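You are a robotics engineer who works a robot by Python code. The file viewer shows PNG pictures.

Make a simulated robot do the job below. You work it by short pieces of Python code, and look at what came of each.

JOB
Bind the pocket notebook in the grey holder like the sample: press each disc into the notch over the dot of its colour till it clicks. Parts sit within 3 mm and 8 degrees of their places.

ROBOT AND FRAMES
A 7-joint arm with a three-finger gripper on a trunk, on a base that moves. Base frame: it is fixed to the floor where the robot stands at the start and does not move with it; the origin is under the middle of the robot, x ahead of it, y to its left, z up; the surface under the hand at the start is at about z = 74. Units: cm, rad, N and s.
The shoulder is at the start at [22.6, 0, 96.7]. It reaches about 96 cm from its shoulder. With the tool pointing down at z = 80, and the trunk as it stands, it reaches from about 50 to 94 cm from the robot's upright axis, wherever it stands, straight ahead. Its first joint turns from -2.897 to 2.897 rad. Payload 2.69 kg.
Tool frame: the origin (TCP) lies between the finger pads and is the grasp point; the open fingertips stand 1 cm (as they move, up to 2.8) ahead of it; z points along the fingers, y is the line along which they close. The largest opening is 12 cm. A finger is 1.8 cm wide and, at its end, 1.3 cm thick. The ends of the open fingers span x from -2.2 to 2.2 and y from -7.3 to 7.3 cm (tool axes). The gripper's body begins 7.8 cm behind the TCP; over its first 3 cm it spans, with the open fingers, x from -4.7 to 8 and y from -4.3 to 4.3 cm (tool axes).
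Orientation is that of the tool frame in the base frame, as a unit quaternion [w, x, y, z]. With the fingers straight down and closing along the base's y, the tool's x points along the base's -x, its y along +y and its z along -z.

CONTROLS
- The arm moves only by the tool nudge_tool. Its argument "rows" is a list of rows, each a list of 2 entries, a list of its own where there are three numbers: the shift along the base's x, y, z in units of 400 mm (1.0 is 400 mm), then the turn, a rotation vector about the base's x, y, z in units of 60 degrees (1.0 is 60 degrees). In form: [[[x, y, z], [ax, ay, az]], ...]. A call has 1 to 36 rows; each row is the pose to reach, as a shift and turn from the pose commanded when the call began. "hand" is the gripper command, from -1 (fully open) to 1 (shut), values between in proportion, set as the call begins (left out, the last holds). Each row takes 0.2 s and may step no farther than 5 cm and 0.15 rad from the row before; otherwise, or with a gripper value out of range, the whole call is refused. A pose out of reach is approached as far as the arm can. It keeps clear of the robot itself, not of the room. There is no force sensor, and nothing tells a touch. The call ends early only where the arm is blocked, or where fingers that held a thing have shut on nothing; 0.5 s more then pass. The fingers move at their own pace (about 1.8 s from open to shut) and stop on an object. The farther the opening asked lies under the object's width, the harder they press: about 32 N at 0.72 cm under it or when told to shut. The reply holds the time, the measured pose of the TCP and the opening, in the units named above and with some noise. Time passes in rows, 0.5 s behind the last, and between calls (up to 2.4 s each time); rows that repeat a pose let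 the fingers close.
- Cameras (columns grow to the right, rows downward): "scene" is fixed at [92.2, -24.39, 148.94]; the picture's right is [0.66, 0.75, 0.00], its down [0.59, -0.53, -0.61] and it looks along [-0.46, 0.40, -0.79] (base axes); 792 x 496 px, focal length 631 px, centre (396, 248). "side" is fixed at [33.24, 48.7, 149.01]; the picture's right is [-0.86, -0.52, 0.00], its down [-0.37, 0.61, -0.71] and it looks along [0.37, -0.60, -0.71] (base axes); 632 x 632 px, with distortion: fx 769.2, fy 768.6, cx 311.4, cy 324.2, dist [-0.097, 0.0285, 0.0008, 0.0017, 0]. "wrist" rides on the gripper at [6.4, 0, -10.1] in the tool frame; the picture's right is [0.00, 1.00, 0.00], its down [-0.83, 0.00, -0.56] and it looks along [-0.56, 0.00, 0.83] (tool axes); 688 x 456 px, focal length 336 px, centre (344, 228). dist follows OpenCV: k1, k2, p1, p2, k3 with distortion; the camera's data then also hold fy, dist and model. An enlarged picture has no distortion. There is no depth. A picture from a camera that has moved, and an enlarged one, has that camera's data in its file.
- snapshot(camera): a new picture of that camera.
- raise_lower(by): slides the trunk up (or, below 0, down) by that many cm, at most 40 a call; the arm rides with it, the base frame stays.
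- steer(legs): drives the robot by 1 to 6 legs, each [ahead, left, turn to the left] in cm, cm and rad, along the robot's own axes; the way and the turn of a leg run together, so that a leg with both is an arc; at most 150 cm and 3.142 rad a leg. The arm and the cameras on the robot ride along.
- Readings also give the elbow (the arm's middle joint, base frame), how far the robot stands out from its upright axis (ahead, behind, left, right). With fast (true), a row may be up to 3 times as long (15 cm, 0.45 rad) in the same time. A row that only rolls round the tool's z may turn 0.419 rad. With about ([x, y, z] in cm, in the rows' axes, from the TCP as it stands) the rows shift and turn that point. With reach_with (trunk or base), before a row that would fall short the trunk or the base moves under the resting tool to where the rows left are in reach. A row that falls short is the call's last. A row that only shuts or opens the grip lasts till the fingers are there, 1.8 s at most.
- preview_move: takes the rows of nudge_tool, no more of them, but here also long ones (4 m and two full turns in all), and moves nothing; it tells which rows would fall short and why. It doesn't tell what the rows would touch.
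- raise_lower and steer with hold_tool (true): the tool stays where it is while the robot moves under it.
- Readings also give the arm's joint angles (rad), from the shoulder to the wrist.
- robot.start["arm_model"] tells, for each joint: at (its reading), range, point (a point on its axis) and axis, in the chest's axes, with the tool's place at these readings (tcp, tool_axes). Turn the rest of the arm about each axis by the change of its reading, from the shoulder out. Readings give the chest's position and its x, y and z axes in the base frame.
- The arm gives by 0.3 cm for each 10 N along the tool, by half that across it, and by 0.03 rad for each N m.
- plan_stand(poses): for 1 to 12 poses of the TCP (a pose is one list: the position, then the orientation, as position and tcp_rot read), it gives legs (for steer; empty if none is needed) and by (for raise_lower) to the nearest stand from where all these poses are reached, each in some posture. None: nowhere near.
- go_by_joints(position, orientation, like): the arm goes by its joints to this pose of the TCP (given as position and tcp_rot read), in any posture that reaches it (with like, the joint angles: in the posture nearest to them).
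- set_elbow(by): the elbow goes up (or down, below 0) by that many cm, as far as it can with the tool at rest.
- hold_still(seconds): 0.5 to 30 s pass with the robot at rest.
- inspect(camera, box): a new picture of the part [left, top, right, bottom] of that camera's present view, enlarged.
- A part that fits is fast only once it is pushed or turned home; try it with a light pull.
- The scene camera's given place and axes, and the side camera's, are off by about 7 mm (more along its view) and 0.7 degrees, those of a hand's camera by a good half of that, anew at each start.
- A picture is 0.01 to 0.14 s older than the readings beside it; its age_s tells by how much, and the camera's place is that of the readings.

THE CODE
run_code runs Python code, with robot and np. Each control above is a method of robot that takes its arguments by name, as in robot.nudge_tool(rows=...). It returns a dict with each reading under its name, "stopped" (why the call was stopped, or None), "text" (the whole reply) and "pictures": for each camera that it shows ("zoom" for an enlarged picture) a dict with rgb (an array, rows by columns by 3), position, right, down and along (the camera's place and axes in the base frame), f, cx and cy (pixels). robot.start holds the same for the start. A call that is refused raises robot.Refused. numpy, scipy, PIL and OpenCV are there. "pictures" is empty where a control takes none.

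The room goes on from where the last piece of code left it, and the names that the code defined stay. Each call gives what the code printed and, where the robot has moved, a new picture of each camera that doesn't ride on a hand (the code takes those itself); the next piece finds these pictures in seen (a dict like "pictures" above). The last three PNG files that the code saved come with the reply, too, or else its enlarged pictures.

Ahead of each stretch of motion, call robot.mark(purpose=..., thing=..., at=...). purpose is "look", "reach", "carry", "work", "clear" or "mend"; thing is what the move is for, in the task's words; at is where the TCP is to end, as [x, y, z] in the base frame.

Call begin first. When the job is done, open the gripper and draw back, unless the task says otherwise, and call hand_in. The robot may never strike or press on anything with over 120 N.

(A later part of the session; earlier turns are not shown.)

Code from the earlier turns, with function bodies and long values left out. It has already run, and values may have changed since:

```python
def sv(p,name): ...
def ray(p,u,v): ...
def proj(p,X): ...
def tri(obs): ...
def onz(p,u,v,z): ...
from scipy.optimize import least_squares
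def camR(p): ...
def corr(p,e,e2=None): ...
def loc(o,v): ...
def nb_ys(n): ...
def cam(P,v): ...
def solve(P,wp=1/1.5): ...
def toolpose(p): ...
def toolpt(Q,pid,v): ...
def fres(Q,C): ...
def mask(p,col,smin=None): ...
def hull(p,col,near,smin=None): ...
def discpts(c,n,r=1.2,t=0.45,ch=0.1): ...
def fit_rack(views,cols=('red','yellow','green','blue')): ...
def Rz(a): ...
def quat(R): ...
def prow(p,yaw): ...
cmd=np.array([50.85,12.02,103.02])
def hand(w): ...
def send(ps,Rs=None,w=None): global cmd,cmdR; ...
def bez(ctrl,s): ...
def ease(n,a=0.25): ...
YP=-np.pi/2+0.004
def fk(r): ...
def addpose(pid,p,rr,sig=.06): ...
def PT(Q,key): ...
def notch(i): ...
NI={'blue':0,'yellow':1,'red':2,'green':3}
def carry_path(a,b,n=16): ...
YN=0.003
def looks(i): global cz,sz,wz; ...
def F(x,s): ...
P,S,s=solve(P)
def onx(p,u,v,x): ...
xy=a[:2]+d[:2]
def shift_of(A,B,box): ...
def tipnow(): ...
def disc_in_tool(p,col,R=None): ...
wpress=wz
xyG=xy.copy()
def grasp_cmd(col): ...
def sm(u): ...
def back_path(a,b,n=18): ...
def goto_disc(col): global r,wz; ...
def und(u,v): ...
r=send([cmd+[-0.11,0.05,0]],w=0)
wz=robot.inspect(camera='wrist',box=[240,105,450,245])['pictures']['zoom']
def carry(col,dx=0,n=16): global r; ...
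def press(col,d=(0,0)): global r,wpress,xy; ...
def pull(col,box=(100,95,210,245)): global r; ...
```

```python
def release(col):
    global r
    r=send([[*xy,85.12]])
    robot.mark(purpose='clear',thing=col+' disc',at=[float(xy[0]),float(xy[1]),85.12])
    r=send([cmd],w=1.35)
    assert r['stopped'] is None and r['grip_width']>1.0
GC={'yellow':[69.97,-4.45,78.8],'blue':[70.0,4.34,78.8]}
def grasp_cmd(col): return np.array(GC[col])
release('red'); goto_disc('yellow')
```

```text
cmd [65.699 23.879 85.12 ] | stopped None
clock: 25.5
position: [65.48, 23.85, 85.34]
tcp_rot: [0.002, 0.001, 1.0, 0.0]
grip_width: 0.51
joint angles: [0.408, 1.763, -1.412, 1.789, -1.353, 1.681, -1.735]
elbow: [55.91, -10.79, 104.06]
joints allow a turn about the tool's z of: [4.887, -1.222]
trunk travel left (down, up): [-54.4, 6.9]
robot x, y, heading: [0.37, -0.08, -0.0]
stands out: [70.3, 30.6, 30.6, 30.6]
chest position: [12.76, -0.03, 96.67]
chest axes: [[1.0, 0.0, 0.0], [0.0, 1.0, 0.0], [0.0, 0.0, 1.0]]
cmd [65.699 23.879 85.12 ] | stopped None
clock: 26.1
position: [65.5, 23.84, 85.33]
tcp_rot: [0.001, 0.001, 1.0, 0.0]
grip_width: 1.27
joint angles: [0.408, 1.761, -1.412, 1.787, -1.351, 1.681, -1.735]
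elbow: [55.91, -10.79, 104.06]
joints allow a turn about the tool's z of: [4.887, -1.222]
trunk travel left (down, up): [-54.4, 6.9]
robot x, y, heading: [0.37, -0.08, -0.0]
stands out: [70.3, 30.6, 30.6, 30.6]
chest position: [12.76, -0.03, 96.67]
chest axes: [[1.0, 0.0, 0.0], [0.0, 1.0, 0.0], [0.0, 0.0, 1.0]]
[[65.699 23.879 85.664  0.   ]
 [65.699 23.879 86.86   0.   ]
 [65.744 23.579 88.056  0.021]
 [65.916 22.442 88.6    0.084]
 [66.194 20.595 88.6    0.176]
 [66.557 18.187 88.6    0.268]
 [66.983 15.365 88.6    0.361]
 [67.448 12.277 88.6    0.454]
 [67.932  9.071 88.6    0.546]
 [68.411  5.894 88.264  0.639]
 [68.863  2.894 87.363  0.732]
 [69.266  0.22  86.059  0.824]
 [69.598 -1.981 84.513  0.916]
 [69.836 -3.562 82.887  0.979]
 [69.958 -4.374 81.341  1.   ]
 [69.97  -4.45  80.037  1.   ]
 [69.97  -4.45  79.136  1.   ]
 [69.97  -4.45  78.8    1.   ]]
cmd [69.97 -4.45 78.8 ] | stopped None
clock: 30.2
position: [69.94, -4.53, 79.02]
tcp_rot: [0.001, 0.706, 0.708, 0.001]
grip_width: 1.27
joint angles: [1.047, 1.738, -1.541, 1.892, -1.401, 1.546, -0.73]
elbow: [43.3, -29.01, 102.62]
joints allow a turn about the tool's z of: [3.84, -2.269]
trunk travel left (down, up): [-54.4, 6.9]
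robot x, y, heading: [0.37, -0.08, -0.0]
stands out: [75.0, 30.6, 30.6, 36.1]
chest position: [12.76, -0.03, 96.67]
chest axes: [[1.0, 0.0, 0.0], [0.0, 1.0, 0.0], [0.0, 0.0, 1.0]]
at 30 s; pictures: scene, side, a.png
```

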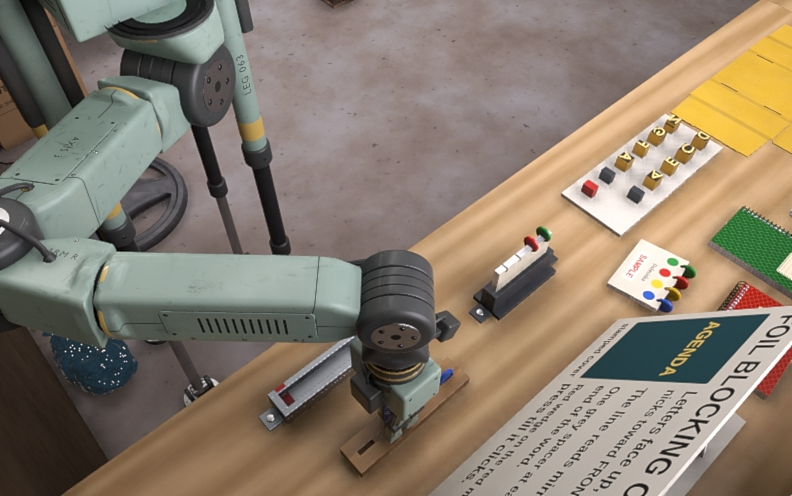

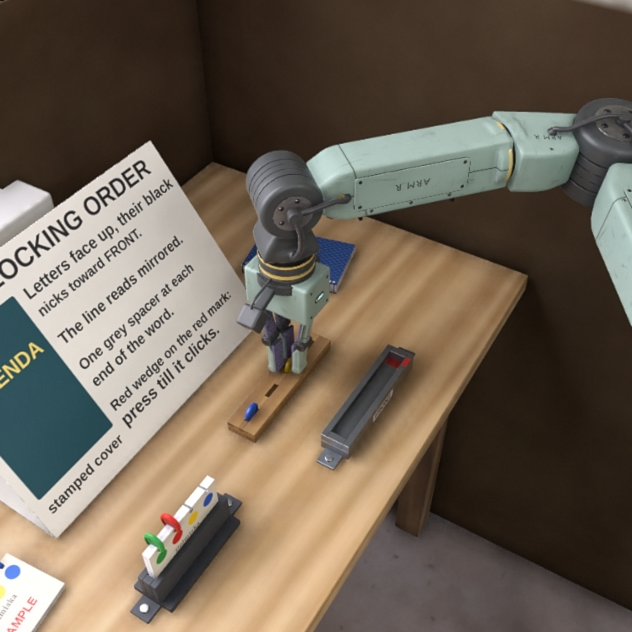

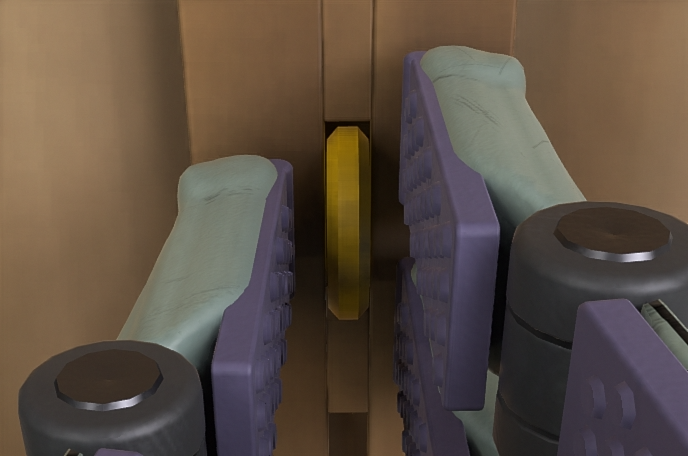

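```python
r=send([cmd],w=0)
assert 0.35<r['grip_width']<0.6
carry('yellow',0.0)
```

```text
cmd [69.97 -4.45 78.8 ] | stopped None
clock: 30.9
position: [69.95, -4.52, 79.0]
tcp_rot: [0.001, 0.706, 0.708, 0.001]
grip_width: 0.52
joint angles: [1.047, 1.738, -1.541, 1.892, -1.403, 1.546, -0.728]
elbow: [43.3, -29.01, 102.62]
joints allow a turn about the tool's z of: [3.84, -2.269]
trunk travel left (down, up): [-54.4, 6.9]
robot x, y, heading: [0.37, -0.08, -0.0]
stands out: [75.0, 30.6, 30.6, 36.1]
chest position: [12.76, -0.03, 96.67]
chest axes: [[1.0, 0.0, 0.0], [0.0, 1.0, 0.0], [0.0, 0.0, 1.0]]
[[68.131  6.482 88.958  0.454]
 [67.646  9.37  89.2    0.546]
 [67.167 12.216 89.2    0.639]
 [66.717 14.891 89.2    0.732]
 [66.318 17.265 89.007  0.824]
 [65.991 19.208 88.377  0.916]
 [65.759 20.591 87.578  0.979]
 [65.642 21.283 86.892  1.   ]
 [65.633 21.338 86.6    1.   ]]
cmd [65.633 21.338 86.6  ] | stopped None
clock: 34.4
position: [65.47, 21.34, 86.81]
tcp_rot: [0.002, -0.003, 1.0, 0.0]
grip_width: 0.52
joint angles: [0.475, 1.777, -1.379, 1.82, -1.325, 1.702, -1.765]
elbow: [55.65, -12.99, 104.95]
joints allow a turn about the tool's z of: [4.887, -1.222]
trunk travel left (down, up): [-54.4, 6.9]
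robot x, y, heading: [0.37, -0.08, -0.0]
stands out: [70.2, 30.6, 30.6, 30.6]
chest position: [12.76, -0.04, 96.67]
chest axes: [[1.0, 0.0, 0.0], [0.0, 1.0, 0.0001], [0.0, -0.0001, 1.0]]
cam tool [65.579 21.534 86.899] fk [65.69  21.262 86.719]
[[-1.    -0.011  0.003]
 [-0.011  1.     0.   ]
 [-0.003  0.    -1.   ]]
match 0.9425501 0.9266197 [-2.946 -0.211 -2.271 -0.018]
tip-notch [-0.084 -0.085  2.034]
at 34 s; pictures: scene, side, a.png, b.png, c.png
```

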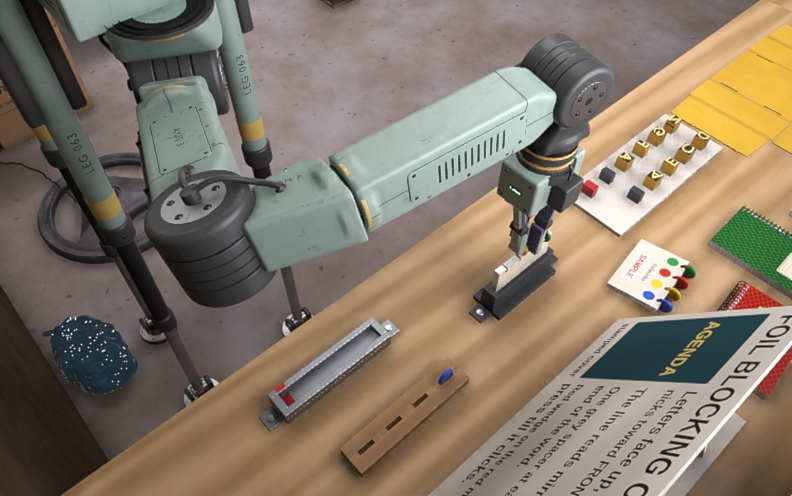

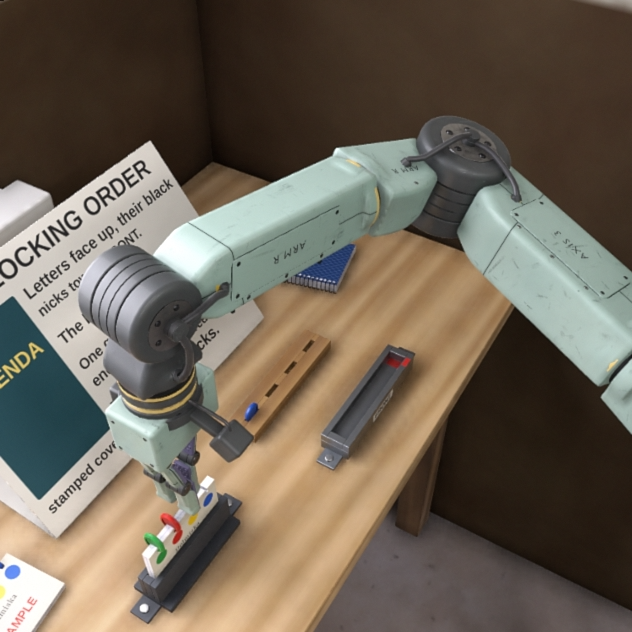

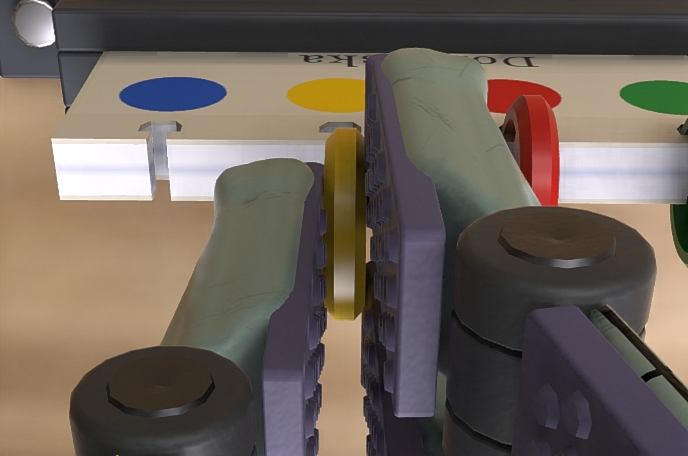

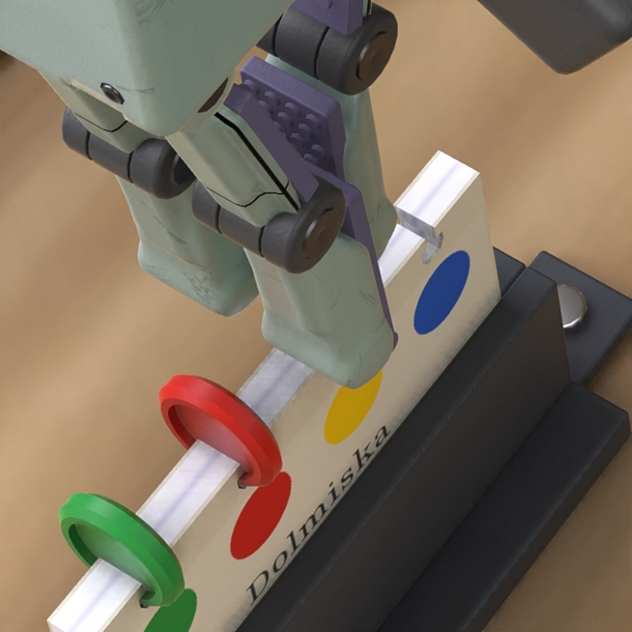

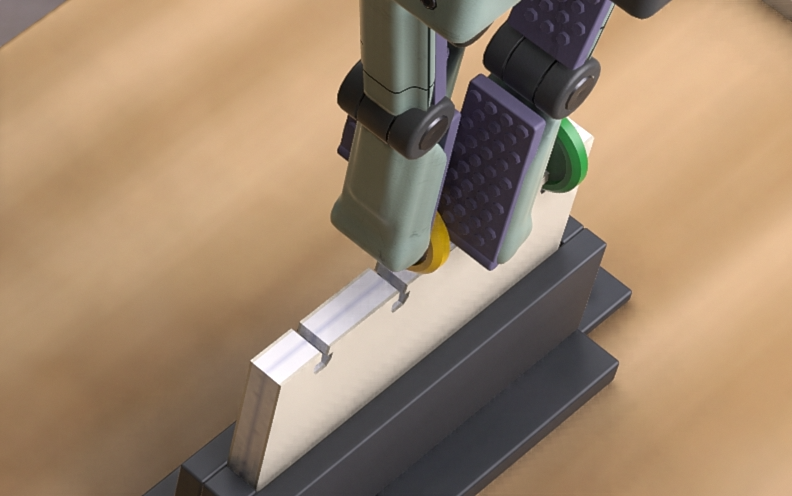

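```python
press('yellow',(0.03,-0.06))
```

```text
cmd [65.663 21.278 84.35 ] | stopped None
clock: 36.1
position: [65.44, 21.38, 85.31]
tcp_rot: [0.004, -0.003, 1.0, 0.001]
grip_width: 0.52
joint angles: [0.478, 1.759, -1.4, 1.836, -1.351, 1.681, -1.761]
elbow: [55.66, -13.33, 104.24]
joints allow a turn about the tool's z of: [4.887, -1.222]
trunk travel left (down, up): [-54.4, 6.9]
robot x, y, heading: [0.37, -0.08, -0.0]
stands out: [70.1, 30.6, 30.6, 30.6]
chest position: [12.56, -0.03, 96.68]
chest axes: [[1.0, 0.0, 0.0015], [0.0, 1.0, 0.0005], [-0.0015, -0.0005, 1.0]]
cam tool [65.548 21.522 85.556] fk [65.55  21.314 85.297]
[[-1.    -0.009  0.009]
 [-0.009  1.     0.002]
 [-0.009  0.002 -1.   ]]
match 0.9375682 0.90507656 [-2.267 -0.167 -1.749 -0.009]
tip-notch [-0.088 -0.143  0.634]
at 36 s; pictures: scene, side, a.png, b.png, c.png
```

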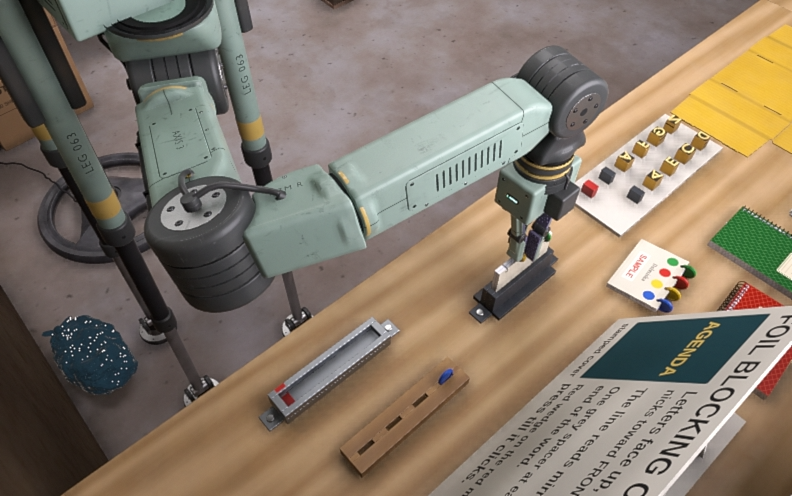

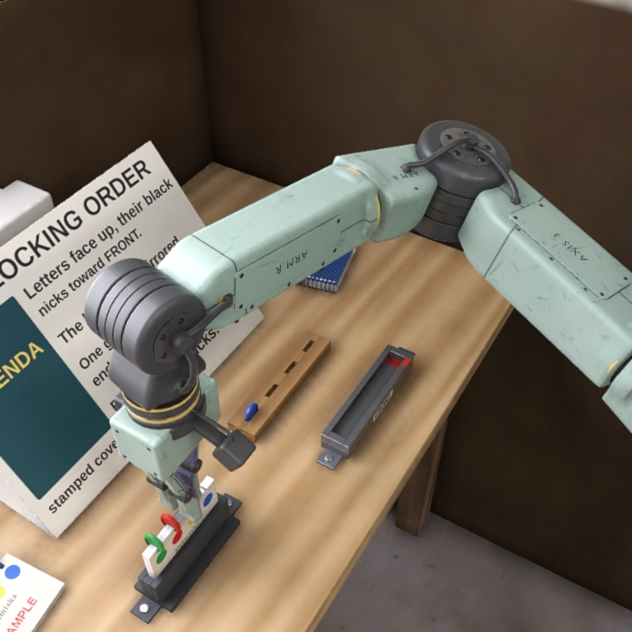

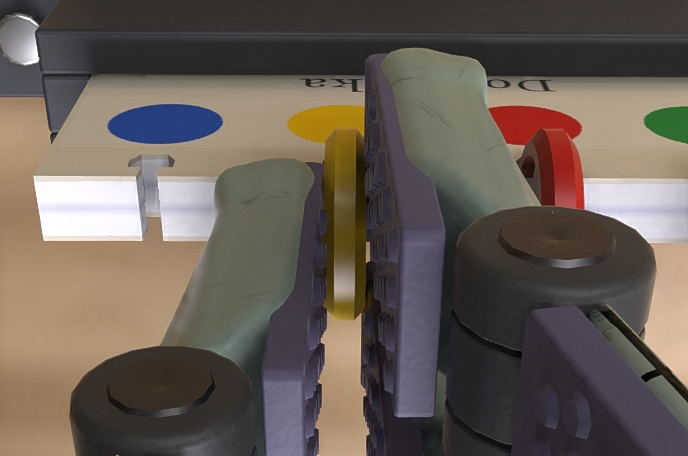

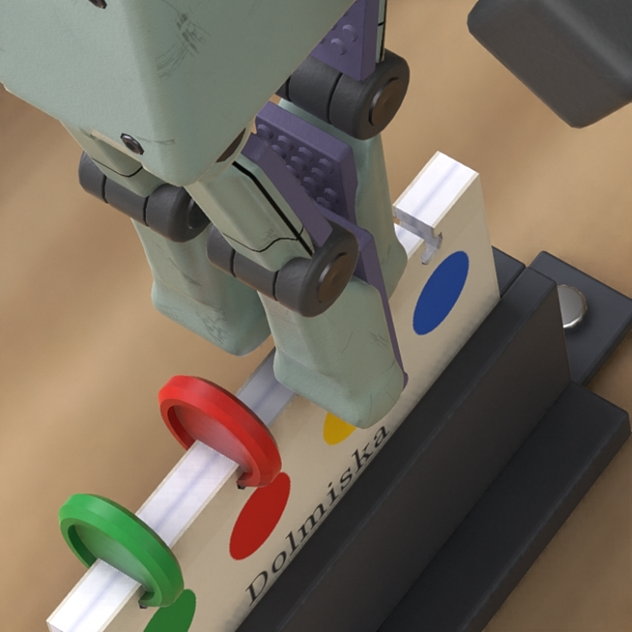

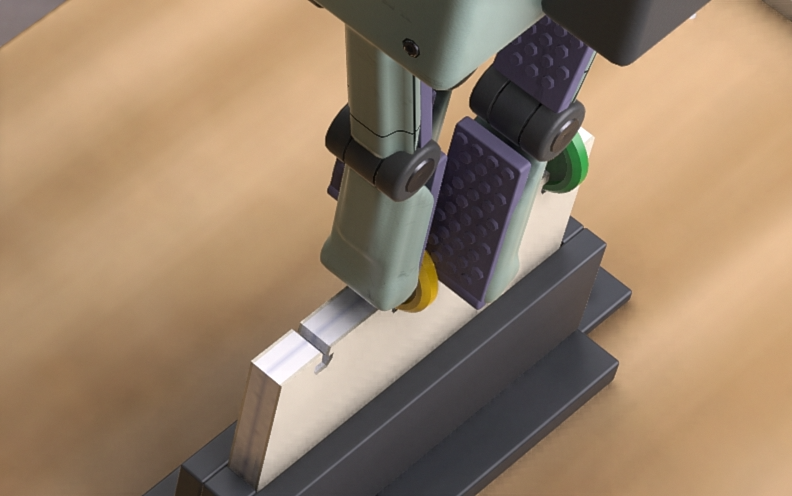

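```python
def pull(col,top=85.52,box=(100,95,210,245)):
    global r
    i=NI[col]; r=send([[*xy,top-.52],[*xy,top-.22],[*xy,top]])
    looks(i); print('tip-notch',tipnow()-notch(i)); print('notebook in wrist view',shift_of(wpress,wz,box))
pull('yellow',85.62)
```

```text
cmd [65.663 21.278 85.62 ] | stopped None
clock: 37.1
position: [65.55, 21.29, 85.86]
tcp_rot: [0.001, -0.003, 1.0, 0.001]
grip_width: 0.52
joint angles: [0.478, 1.765, -1.393, 1.829, -1.339, 1.688, -1.765]
elbow: [55.47, -13.07, 104.25]
joints allow a turn about the tool's z of: [4.887, -1.222]
trunk travel left (down, up): [-54.4, 6.9]
robot x, y, heading: [0.37, -0.08, -0.0]
stands out: [70.3, 30.6, 30.6, 30.6]
chest position: [12.63, 0.03, 96.61]
chest axes: [[1.0, 0.0, 0.0], [0.0, 1.0, -0.0001], [0.0, 0.0001, 1.0]]
cam tool [65.611 21.377 85.874] fk [65.604 21.322 85.716]
[[-1.    -0.009  0.002]
 [-0.009  1.     0.003]
 [-0.002  0.003 -1.   ]]
match 0.94096607 0.9158998 [-2.654 -0.193 -2.051 -0.013]
tip-notch [ 0.012 -0.198  1.034]
notebook in wrist view (array([ 0.288, -0.404]), np.float32(0.9924743))
at 37 s; pictures: scene, side, a.png, b.png, c.png
```

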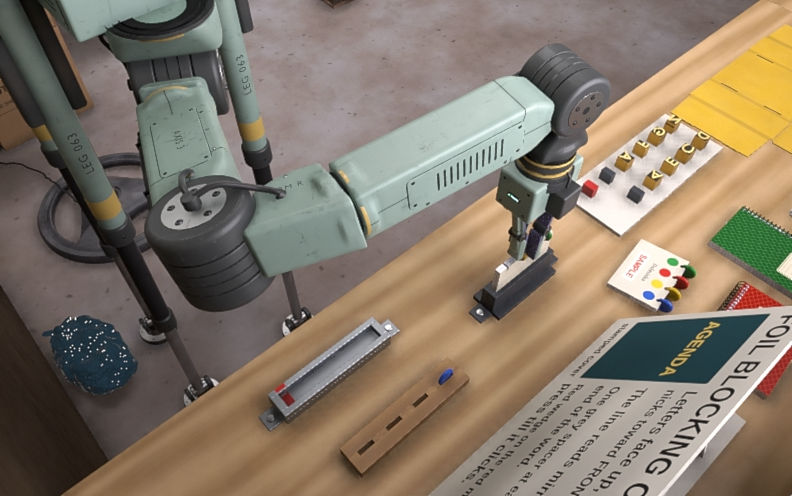

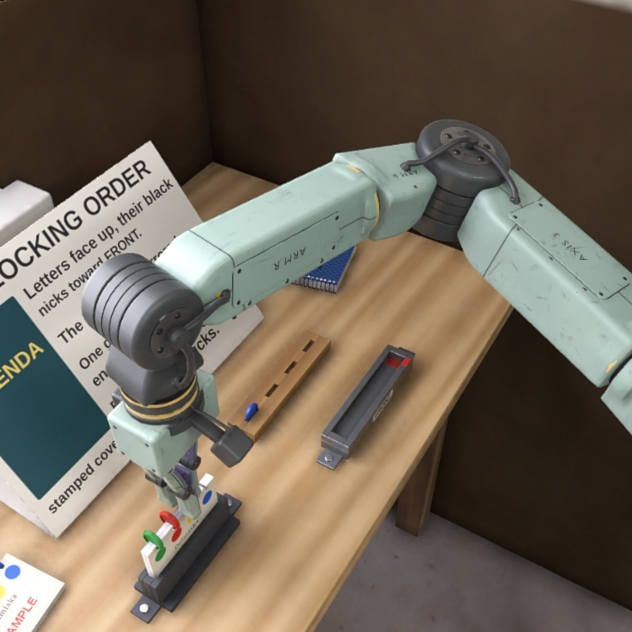

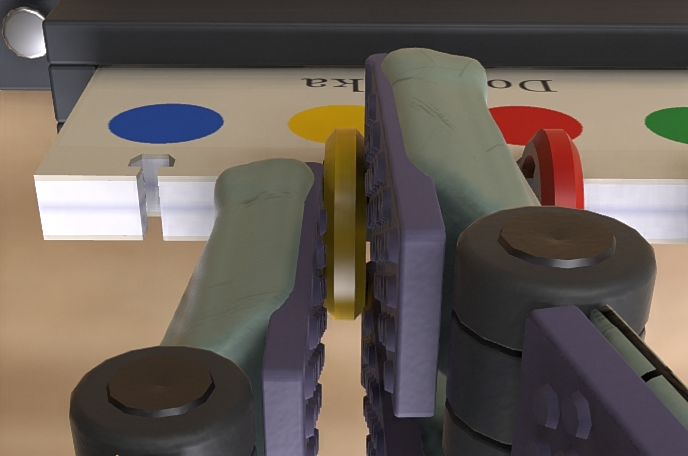

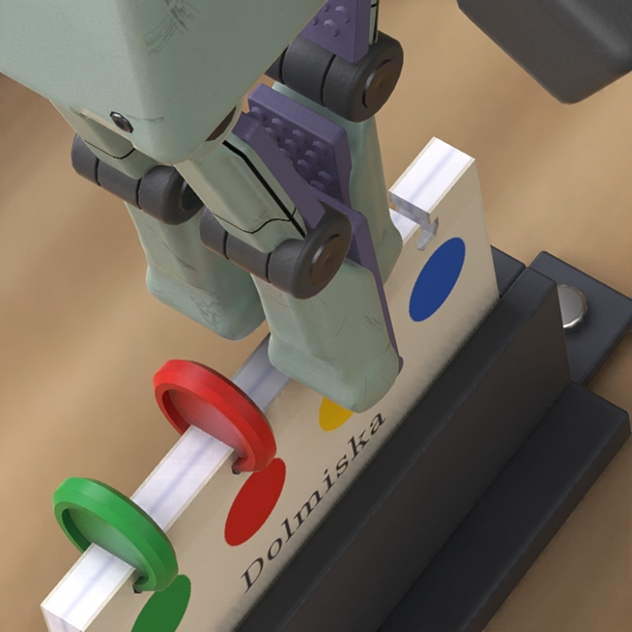

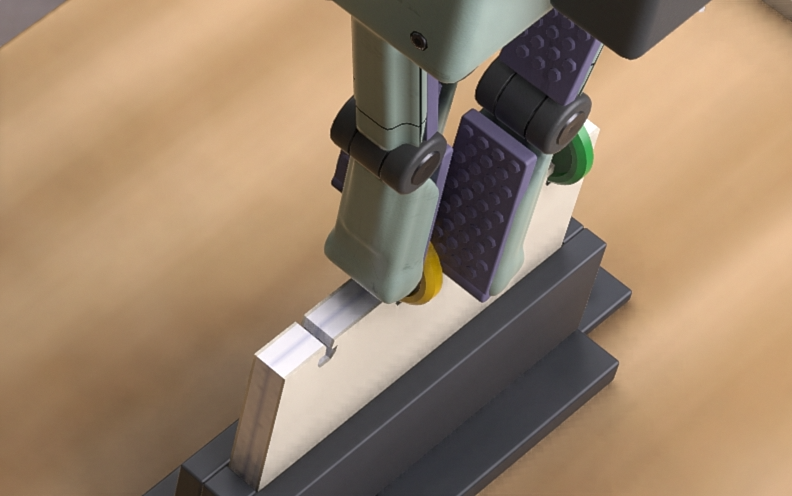

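```python
GC['blue']=[70.01,4.35,78.72]
release('yellow'); goto_disc('blue')
```

```text
cmd [65.663 21.278 85.12 ] | stopped None
clock: 37.6
position: [65.61, 21.39, 85.53]
tcp_rot: [0.002, -0.003, 1.0, 0.001]
grip_width: 0.52
joint angles: [0.478, 1.759, -1.398, 1.833, -1.346, 1.682, -1.763]
elbow: [55.62, -13.16, 104.18]
joints allow a turn about the tool's z of: [4.887, -1.222]
trunk travel left (down, up): [-54.4, 6.9]
robot x, y, heading: [0.37, -0.08, -0.0]
stands out: [70.2, 30.6, 30.6, 30.6]
chest position: [12.61, 0.03, 96.63]
chest axes: [[1.0, 0.0, 0.0002], [0.0, 1.0, 0.0], [-0.0002, 0.0, 1.0]]
cmd [65.663 21.278 85.12 ] | stopped None
clock: 38.2
position: [65.51, 21.23, 85.42]
tcp_rot: [0.002, -0.002, 1.0, 0.001]
grip_width: 1.28
joint angles: [0.48, 1.759, -1.4, 1.834, -1.346, 1.682, -1.763]
elbow: [55.5, -13.17, 104.08]
joints allow a turn about the tool's z of: [4.887, -1.222]
trunk travel left (down, up): [-54.4, 6.9]
robot x, y, heading: [0.37, -0.08, -0.0]
stands out: [70.3, 30.6, 30.6, 30.6]
chest position: [12.63, 0.03, 96.62]
chest axes: [[1.0, -0.0001, 0.0001], [0.0001, 1.0, 0.0], [-0.0001, 0.0, 1.0]]
[[65.663 21.278 85.664  0.   ]
 [65.663 21.278 86.86   0.   ]
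 [65.709 21.099 88.056  0.021]
 [65.883 20.419 88.6    0.084]
 [66.167 19.316 88.6    0.176]
 [66.536 17.877 88.6    0.268]
 [66.969 16.191 88.6    0.361]
 [67.443 14.345 88.6    0.454]
 [67.935 12.429 88.6    0.546]
 [68.423 10.531 88.261  0.639]
 [68.883  8.739 87.353  0.732]
 [69.293  7.141 86.039  0.824]
 [69.631  5.825 84.48   0.916]
 [69.874  4.881 82.84   0.979]
 [69.998  4.396 81.281  1.   ]
 [70.01   4.35  79.967  1.   ]
 [70.01   4.35  79.059  1.   ]
 [70.01   4.35  78.72   1.   ]]
cmd [70.01  4.35 78.72] | stopped None
clock: 42.1
position: [70.11, 4.46, 78.86]
tcp_rot: [-0.002, 0.705, 0.709, 0.0]
grip_width: 1.28
joint angles: [0.864, 1.775, -1.571, 1.888, -1.374, 1.504, -0.557]
elbow: [48.2, -24.59, 103.79]
joints allow a turn about the tool's z of: [3.665, -2.443]
trunk travel left (down, up): [-54.4, 6.9]
robot x, y, heading: [0.37, -0.08, -0.0]
stands out: [75.0, 30.6, 30.6, 31.5]
chest position: [12.63, 0.03, 96.62]
chest axes: [[1.0, 0.0, 0.0], [0.0, 1.0, 0.0], [0.0, 0.0, 1.0]]
at 42 s; pictures: scene, side, a.png
```

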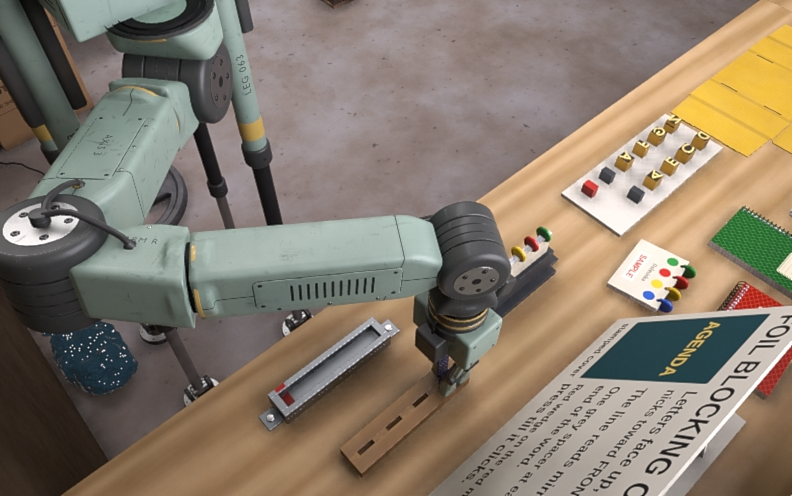

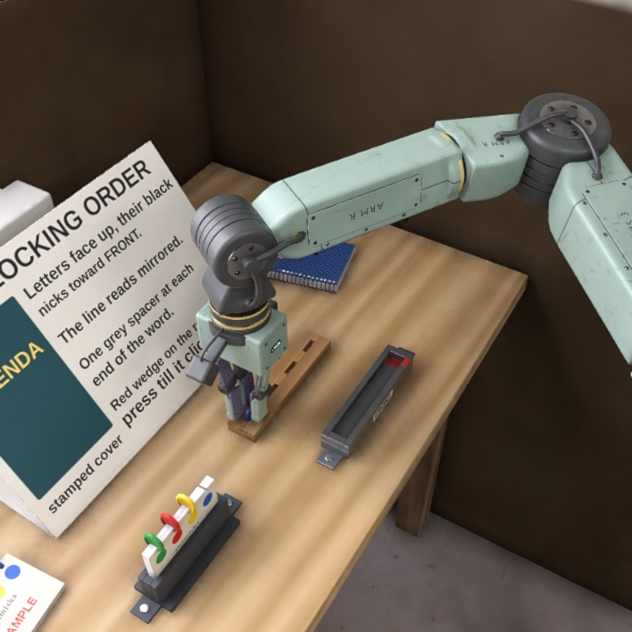

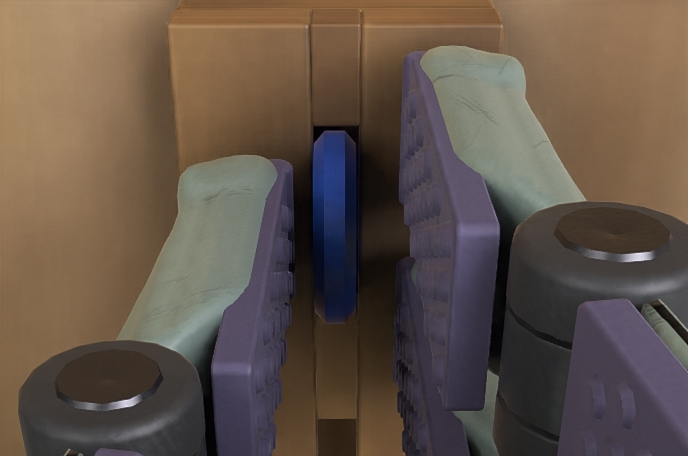

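```python
r=send([cmd+[-0.11,0,0]],w=0)
assert 0.35<r['grip_width']<0.6
xyG=xyG+[0,-0.06]
carry('blue',0.0)
```

```text
cmd [69.9   4.35 78.72] | stopped None
clock: 42.9
position: [69.9, 4.51, 78.81]
tcp_rot: [-0.001, 0.705, 0.709, 0.001]
grip_width: 0.52
joint angles: [0.862, 1.775, -1.571, 1.89, -1.374, 1.504, -0.555]
elbow: [48.2, -24.59, 103.79]
joints allow a turn about the tool's z of: [3.665, -2.443]
trunk travel left (down, up): [-54.4, 6.9]
robot x, y, heading: [0.37, -0.08, -0.0]
stands out: [74.9, 30.6, 30.6, 31.5]
chest position: [12.63, 0.03, 96.62]
chest axes: [[1.0, 0.0, 0.0], [0.0, 1.0, 0.0], [0.0, 0.0, 1.0]]
[[68.093 10.449 88.956  0.454]
 [67.615 12.06  89.2    0.546]
 [67.145 13.648 89.2    0.639]
 [66.703 15.14  89.2    0.732]
 [66.31  16.465 89.007  0.824]
 [65.989 17.549 88.377  0.916]
 [65.76  18.32  87.578  0.979]
 [65.646 18.706 86.892  1.   ]
 [65.637 18.737 86.6    1.   ]]
cmd [65.637 18.737 86.6  ] | stopped None
clock: 46.4
position: [65.5, 18.83, 86.69]
tcp_rot: [0.001, -0.002, 1.0, 0.002]
grip_width: 0.52
joint angles: [0.546, 1.77, -1.363, 1.861, -1.321, 1.703, -1.792]
elbow: [54.26, -15.54, 104.6]
joints allow a turn about the tool's z of: [4.887, -1.222]
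trunk travel left (down, up): [-54.4, 6.9]
robot x, y, heading: [0.37, -0.08, -0.0]
stands out: [70.2, 30.6, 30.6, 30.6]
chest position: [12.63, 0.03, 96.62]
chest axes: [[1.0, 0.0, 0.0], [0.0, 1.0, 0.0], [0.0, 0.0, 1.0]]
cam tool [65.617 18.894 86.797] fk [65.549 18.808 86.734]
[[-1.    -0.009  0.003]
 [-0.009  1.     0.001]
 [-0.003  0.001 -1.   ]]
match 0.9057291 0.88036495 [-4.314 -0.378 -3.431  0.036]
tip-notch [-0.065 -0.226  2.054]
at 46 s; pictures: scene, side, a.png, b.png, c.png
```

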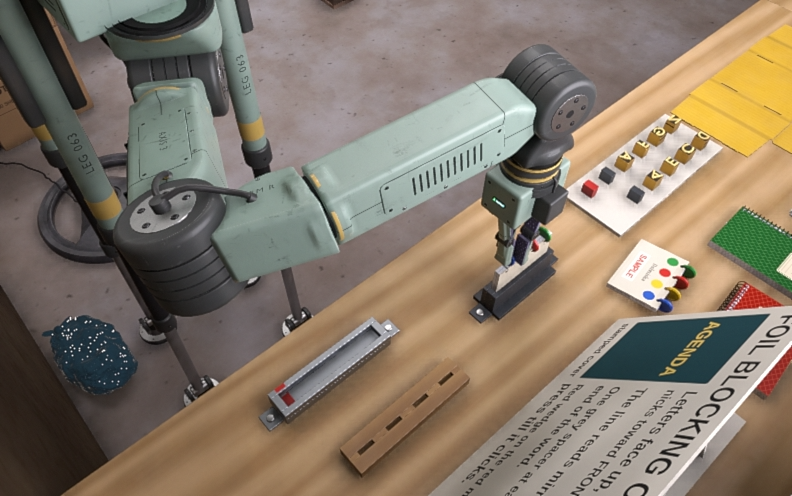

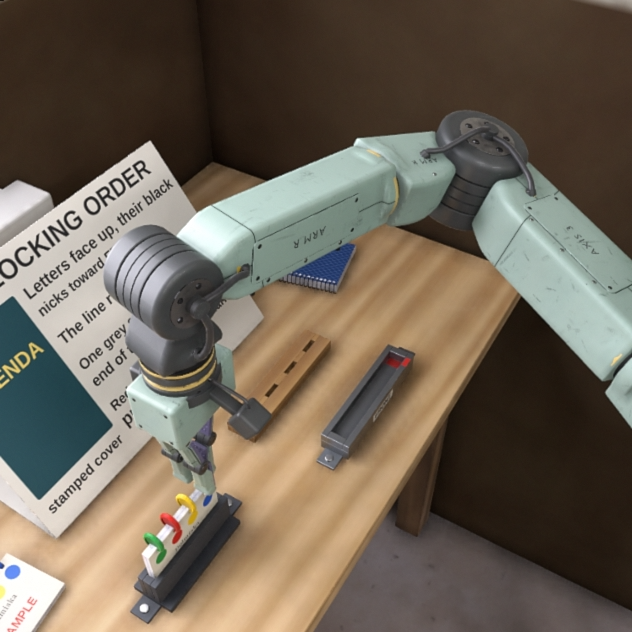

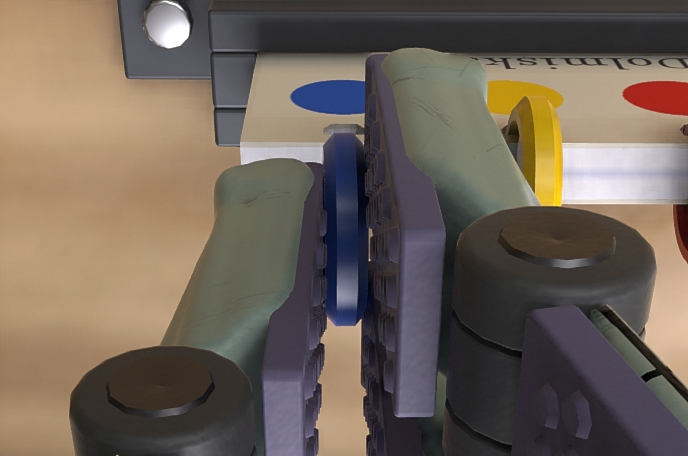

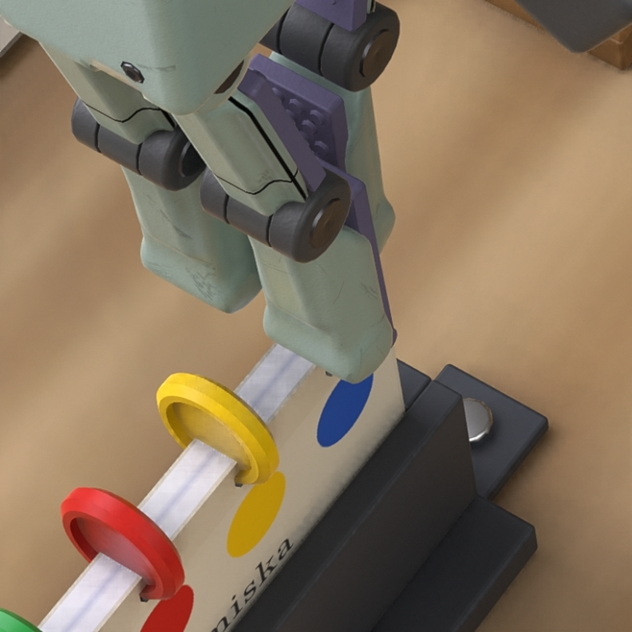

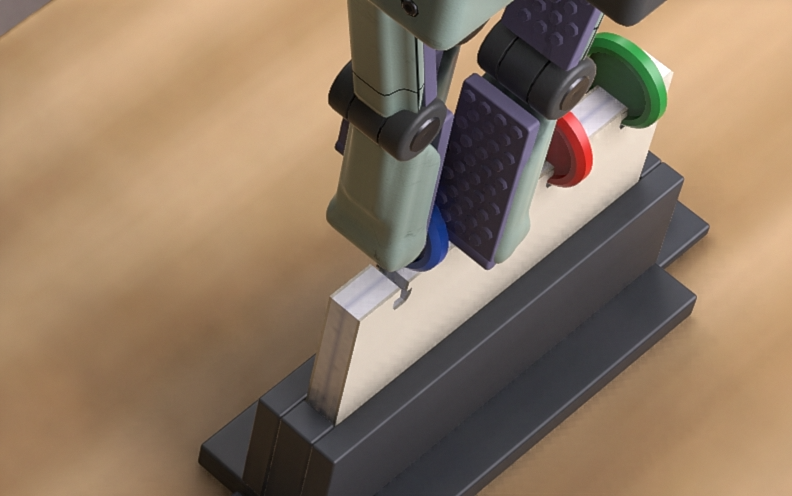

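```python
press('blue',(-0.02,-0.01))
```

```text
cmd [65.617 18.727 84.35 ] | stopped None
clock: 48.2
position: [65.57, 18.84, 85.28]
tcp_rot: [0.001, -0.002, 1.0, 0.003]
grip_width: 0.52
joint angles: [0.548, 1.749, -1.388, 1.873, -1.346, 1.684, -1.789]
elbow: [54.64, -15.3, 103.85]
joints allow a turn about the tool's z of: [4.887, -1.222]
trunk travel left (down, up): [-54.4, 6.9]
robot x, y, heading: [0.37, -0.08, -0.0]
stands out: [70.2, 30.6, 30.6, 30.6]
chest position: [12.62, -0.04, 96.78]
chest axes: [[1.0, 0.0, 0.0013], [0.0, 1.0, 0.0003], [-0.0013, -0.0003, 1.0]]
cam tool [65.449 18.994 85.355] fk [65.623 18.726 85.293]
[[-1.    -0.007  0.004]
 [-0.007  1.     0.006]
 [-0.004  0.006 -1.   ]]
match 0.9091553 0.85432637 [-2.979 -0.265 -2.368  0.029]
tip-notch [-0.045 -0.222  0.514]
at 48 s; pictures: scene, side, a.png, b.png, c.png
```

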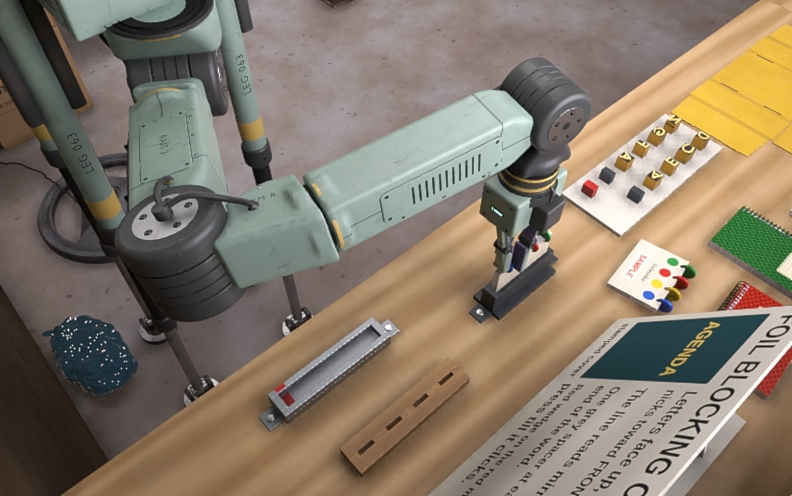

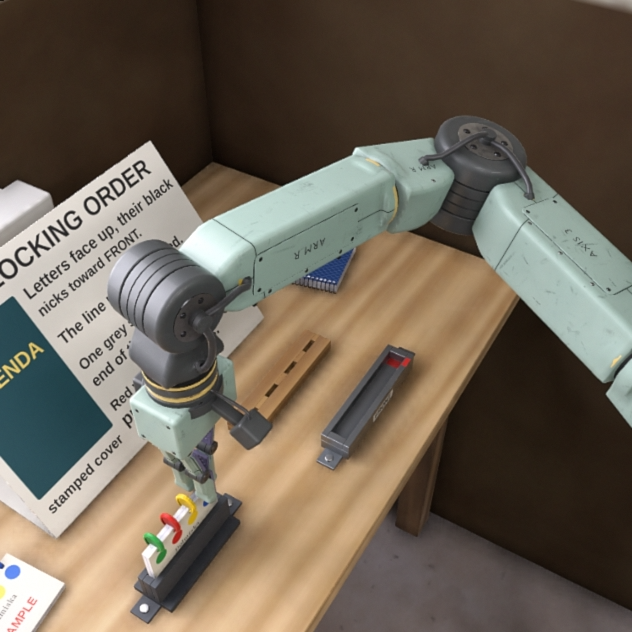

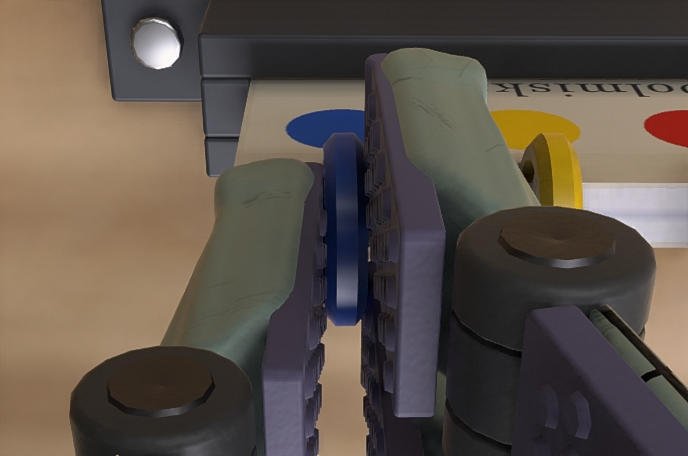

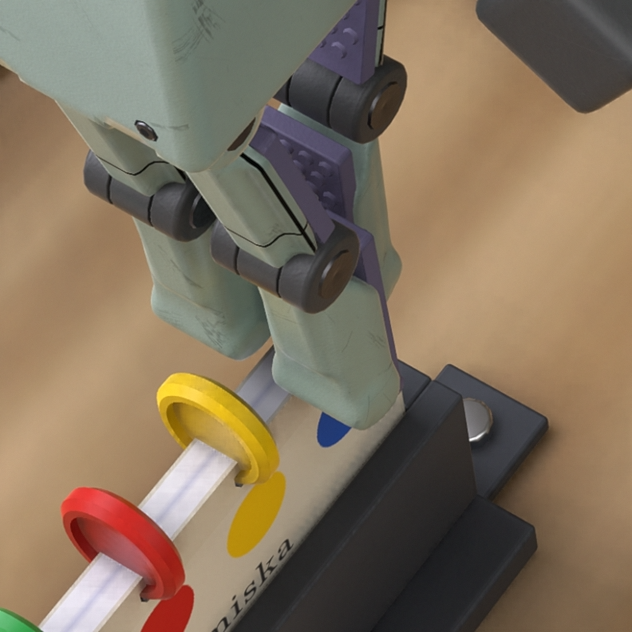

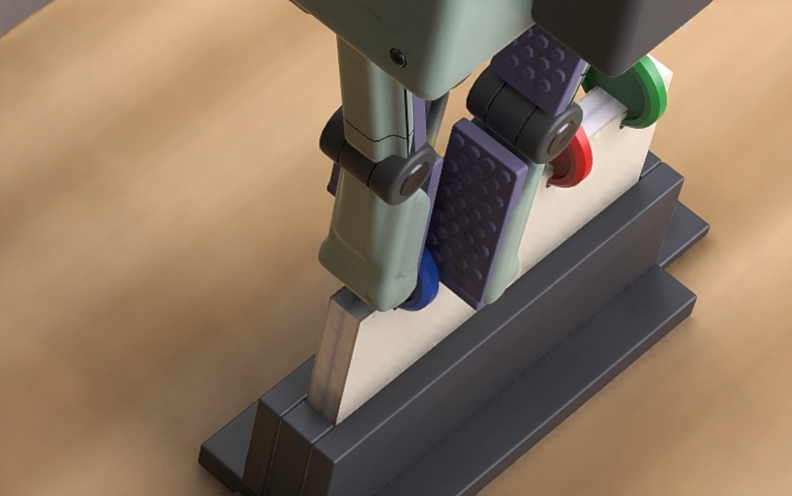

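```python
pull('blue',85.5,box=(535,105,675,205))
```

```text
cmd [65.617 18.727 85.5  ] | stopped None
clock: 49.2
position: [65.61, 18.72, 85.54]
tcp_rot: [0.0, -0.001, 1.0, 0.0]
grip_width: 0.52
joint angles: [0.545, 1.756, -1.384, 1.868, -1.337, 1.691, -1.791]
elbow: [54.47, -15.27, 103.93]
joints allow a turn about the tool's z of: [4.887, -1.222]
trunk travel left (down, up): [-54.4, 6.9]
robot x, y, heading: [0.37, -0.08, -0.0]
stands out: [70.3, 30.6, 30.6, 30.6]
chest position: [12.52, -0.07, 96.66]
chest axes: [[1.0, 0.0, 0.0], [0.0, 1.0, 0.0], [0.0, 0.0, 1.0]]
cam tool [65.532 18.95  85.625] fk [65.462 18.707 85.551]
[[-1.    -0.008 -0.001]
 [-0.008  1.     0.001]
 [ 0.001  0.001 -1.   ]]
match 0.92114836 0.8731927 [-3.041 -0.269 -2.419  0.027]
tip-notch [ 0.005 -0.213  0.731]
notebook in wrist view (array([0.092, 0.459]), np.float32(0.9921705))
at 49 s; pictures: scene, side, a.png, b.png, c.png
```

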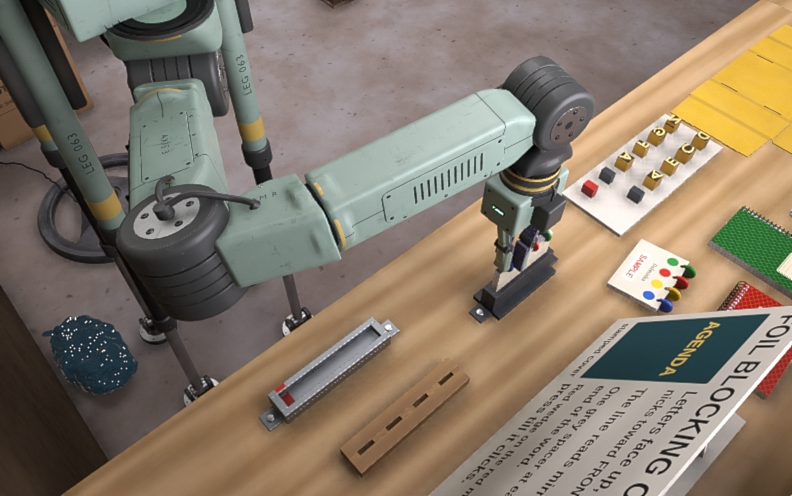

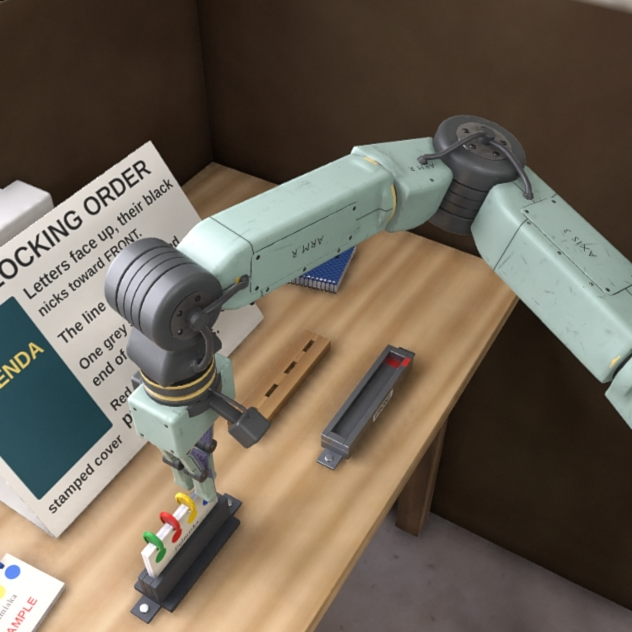

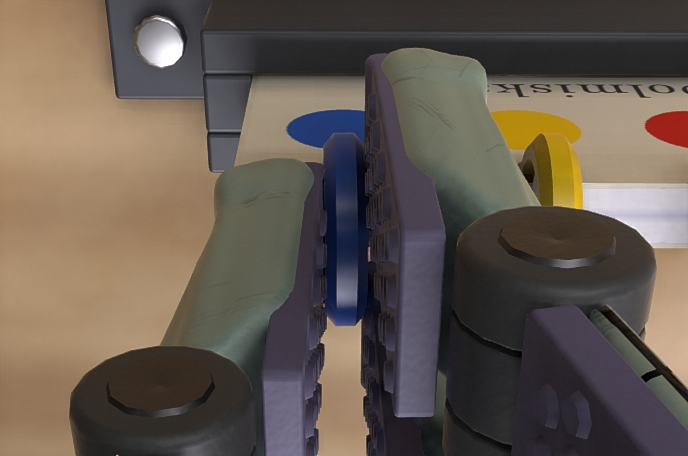

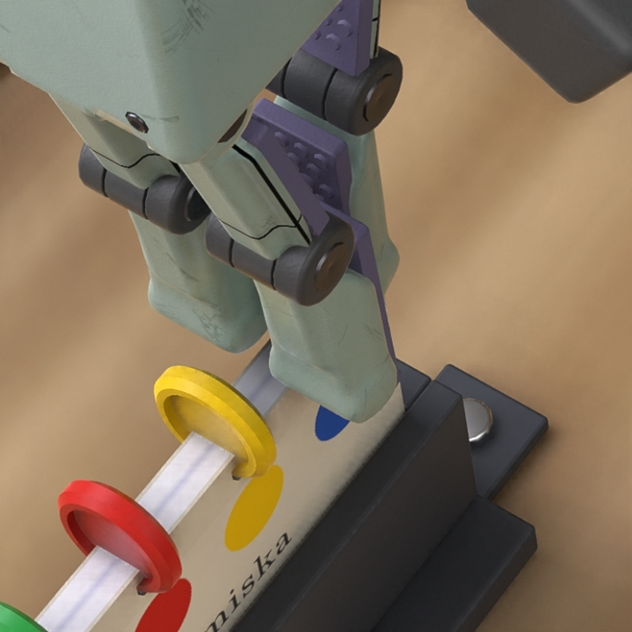

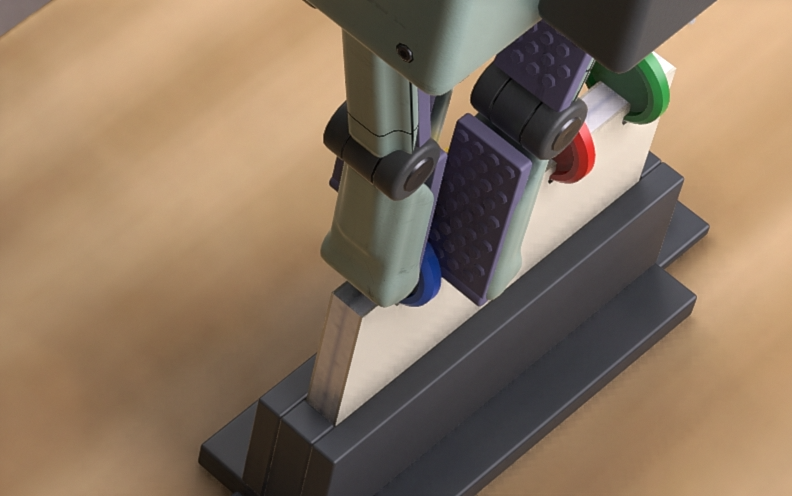

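```python
release('blue')
end=np.array([58.0,15.0,98.0])
robot.mark(purpose='clear',thing='pocket notebook',at=[float(a) for a in end])
r=send([cmd+[0,0,z] for z in (0.6,1.8,3.2)])
r=send([bez([cmd,cmd+[0,0,5],end],s) for s in ease(8)],w=12)
sf=robot.inspect(camera='side',box=[125,465,235,575])['pictures']['zoom']; sv(sf,'a.png')
cf=robot.inspect(camera='scene',box=[456,215,588,298])['pictures']['zoom']; sv(cf,'b.png')
wf0=robot.snapshot(camera='wrist')['pictures']['wrist']; u,v=proj(corr(wf0,P['wrist']),P['nb'][:3])
wf=robot.inspect(camera='wrist',box=[int(u-90),int(v-60),int(u+90),int(v+60)])['pictures']['zoom']; sv(wf,'c.png')
for col,i in NI.items():
    c0=notch(i)+[0,0,.42]; data=[]
    for p in (corr(sf,P['side']),corr(cf,P['scene'])):
        H=hull(p,col,proj(p,c0+[0,0,.4]),smin=130 if col=='yellow' else None); aa=np.linspace(-np.pi,np.pi,64,endpoint=False); D=np.stack([np.cos(aa),np.sin(aa)])
        X=discpts(c0,[0,1,0],1.2,.5); m=(proj(p,X)@D).max(0); h=(H@D).max(0); ok=(np.abs(m-h)<6)&(X[(proj(p,X)@D).argmax(0),2]>c0[2]-.5)
        data.append((p,D[:,ok],h[ok]))
    o=least_squares(lambda x:np.concatenate([(proj(p,discpts(x[:3],[x[3],1,x[4]],1.2,.5,.13))@D).max(0)-h for p,D,h in data]),[*c0,0,0],loss='soft_l1')
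    print(col,'centre-notch',o.x[:3]-notch(i),'tilt deg',np.degrees(o.x[3:]),'rms',o.fun.std().round(2),len(o.fun))
```

```text
cmd [65.617 18.727 85.12 ] | stopped None
clock: 49.6
position: [65.58, 18.78, 85.34]
tcp_rot: [0.0, -0.002, 1.0, -0.001]
grip_width: 0.52
joint angles: [0.545, 1.752, -1.388, 1.869, -1.34, 1.688, -1.789]
elbow: [54.47, -15.27, 103.93]
joints allow a turn about the tool's z of: [4.887, -1.222]
trunk travel left (down, up): [-54.4, 6.9]
robot x, y, heading: [0.37, -0.08, -0.0]
stands out: [70.3, 30.6, 30.6, 30.6]
chest position: [12.51, -0.07, 96.68]
chest axes: [[1.0, 0.0, 0.0002], [0.0, 1.0, 0.0001], [-0.0002, -0.0001, 1.0]]
cmd [65.617 18.727 85.12 ] | stopped None
clock: 50.1
position: [65.66, 18.78, 85.08]
tcp_rot: [0.001, -0.001, 1.0, -0.001]
grip_width: 1.29
joint angles: [0.545, 1.751, -1.391, 1.871, -1.344, 1.686, -1.789]
elbow: [54.59, -15.24, 103.72]
joints allow a turn about the tool's z of: [4.887, -1.222]
trunk travel left (down, up): [-54.4, 6.9]
robot x, y, heading: [0.37, -0.08, -0.0]
stands out: [70.3, 30.6, 30.6, 30.6]
chest position: [12.52, -0.07, 96.67]
chest axes: [[1.0, 0.0, 0.0001], [0.0, 1.0, 0.0], [-0.0001, 0.0, 1.0]]
cmd [65.617 18.727 88.32 ] | stopped None
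clock: 51.2
position: [65.41, 18.8, 88.48]
tcp_rot: [0.001, -0.002, 1.0, 0.0]
grip_width: 1.29
joint angles: [0.539, 1.791, -1.34, 1.841, -1.293, 1.726, -1.796]
elbow: [54.34, -15.31, 105.36]
joints allow a turn about the tool's z of: [4.887, -1.222]
trunk travel left (down, up): [-54.4, 6.9]
robot x, y, heading: [0.37, -0.08, -0.0]
stands out: [70.2, 30.6, 30.6, 30.6]
chest position: [12.52, -0.07, 96.67]
chest axes: [[1.0, 0.0, 0.0], [0.0, 1.0, 0.0001], [0.0, -0.0001, 1.0]]
cmd [58. 15. 98.] | stopped None
clock: 53.1
position: [58.0, 14.69, 98.02]
tcp_rot: [0.002, -0.002, 1.0, 0.001]
grip_width: 12.0
joint angles: [0.684, 1.901, -1.089, 1.974, -1.065, 1.85, -1.702]
elbow: [50.75, -18.95, 109.87]
joints allow a turn about the tool's z of: [4.712, -1.396]
trunk travel left (down, up): [-54.4, 6.9]
robot x, y, heading: [0.37, -0.08, -0.0]
stands out: [62.7, 30.6, 30.6, 30.6]
chest position: [12.52, -0.07, 96.67]
chest axes: [[1.0, 0.0, 0.0001], [0.0, 1.0, 0.0], [-0.0001, 0.0, 1.0]]
blue centre-notch [ 0.035 -0.052  0.429] tilt deg [ 1.983 -1.048] rms 1.3 83
yellow centre-notch [ 0.024 -0.056  0.489] tilt deg [0.158 1.546] rms 1.29 82
red centre-notch [ 0.035 -0.056  0.446] tilt deg [1.605 0.813] rms 1.1 80
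green centre-notch [ 0.039 -0.051  0.444] tilt deg [1.54  1.349] rms 1.09 78
at 53 s; pictures: scene, side, a.png, b.png, c.png
```

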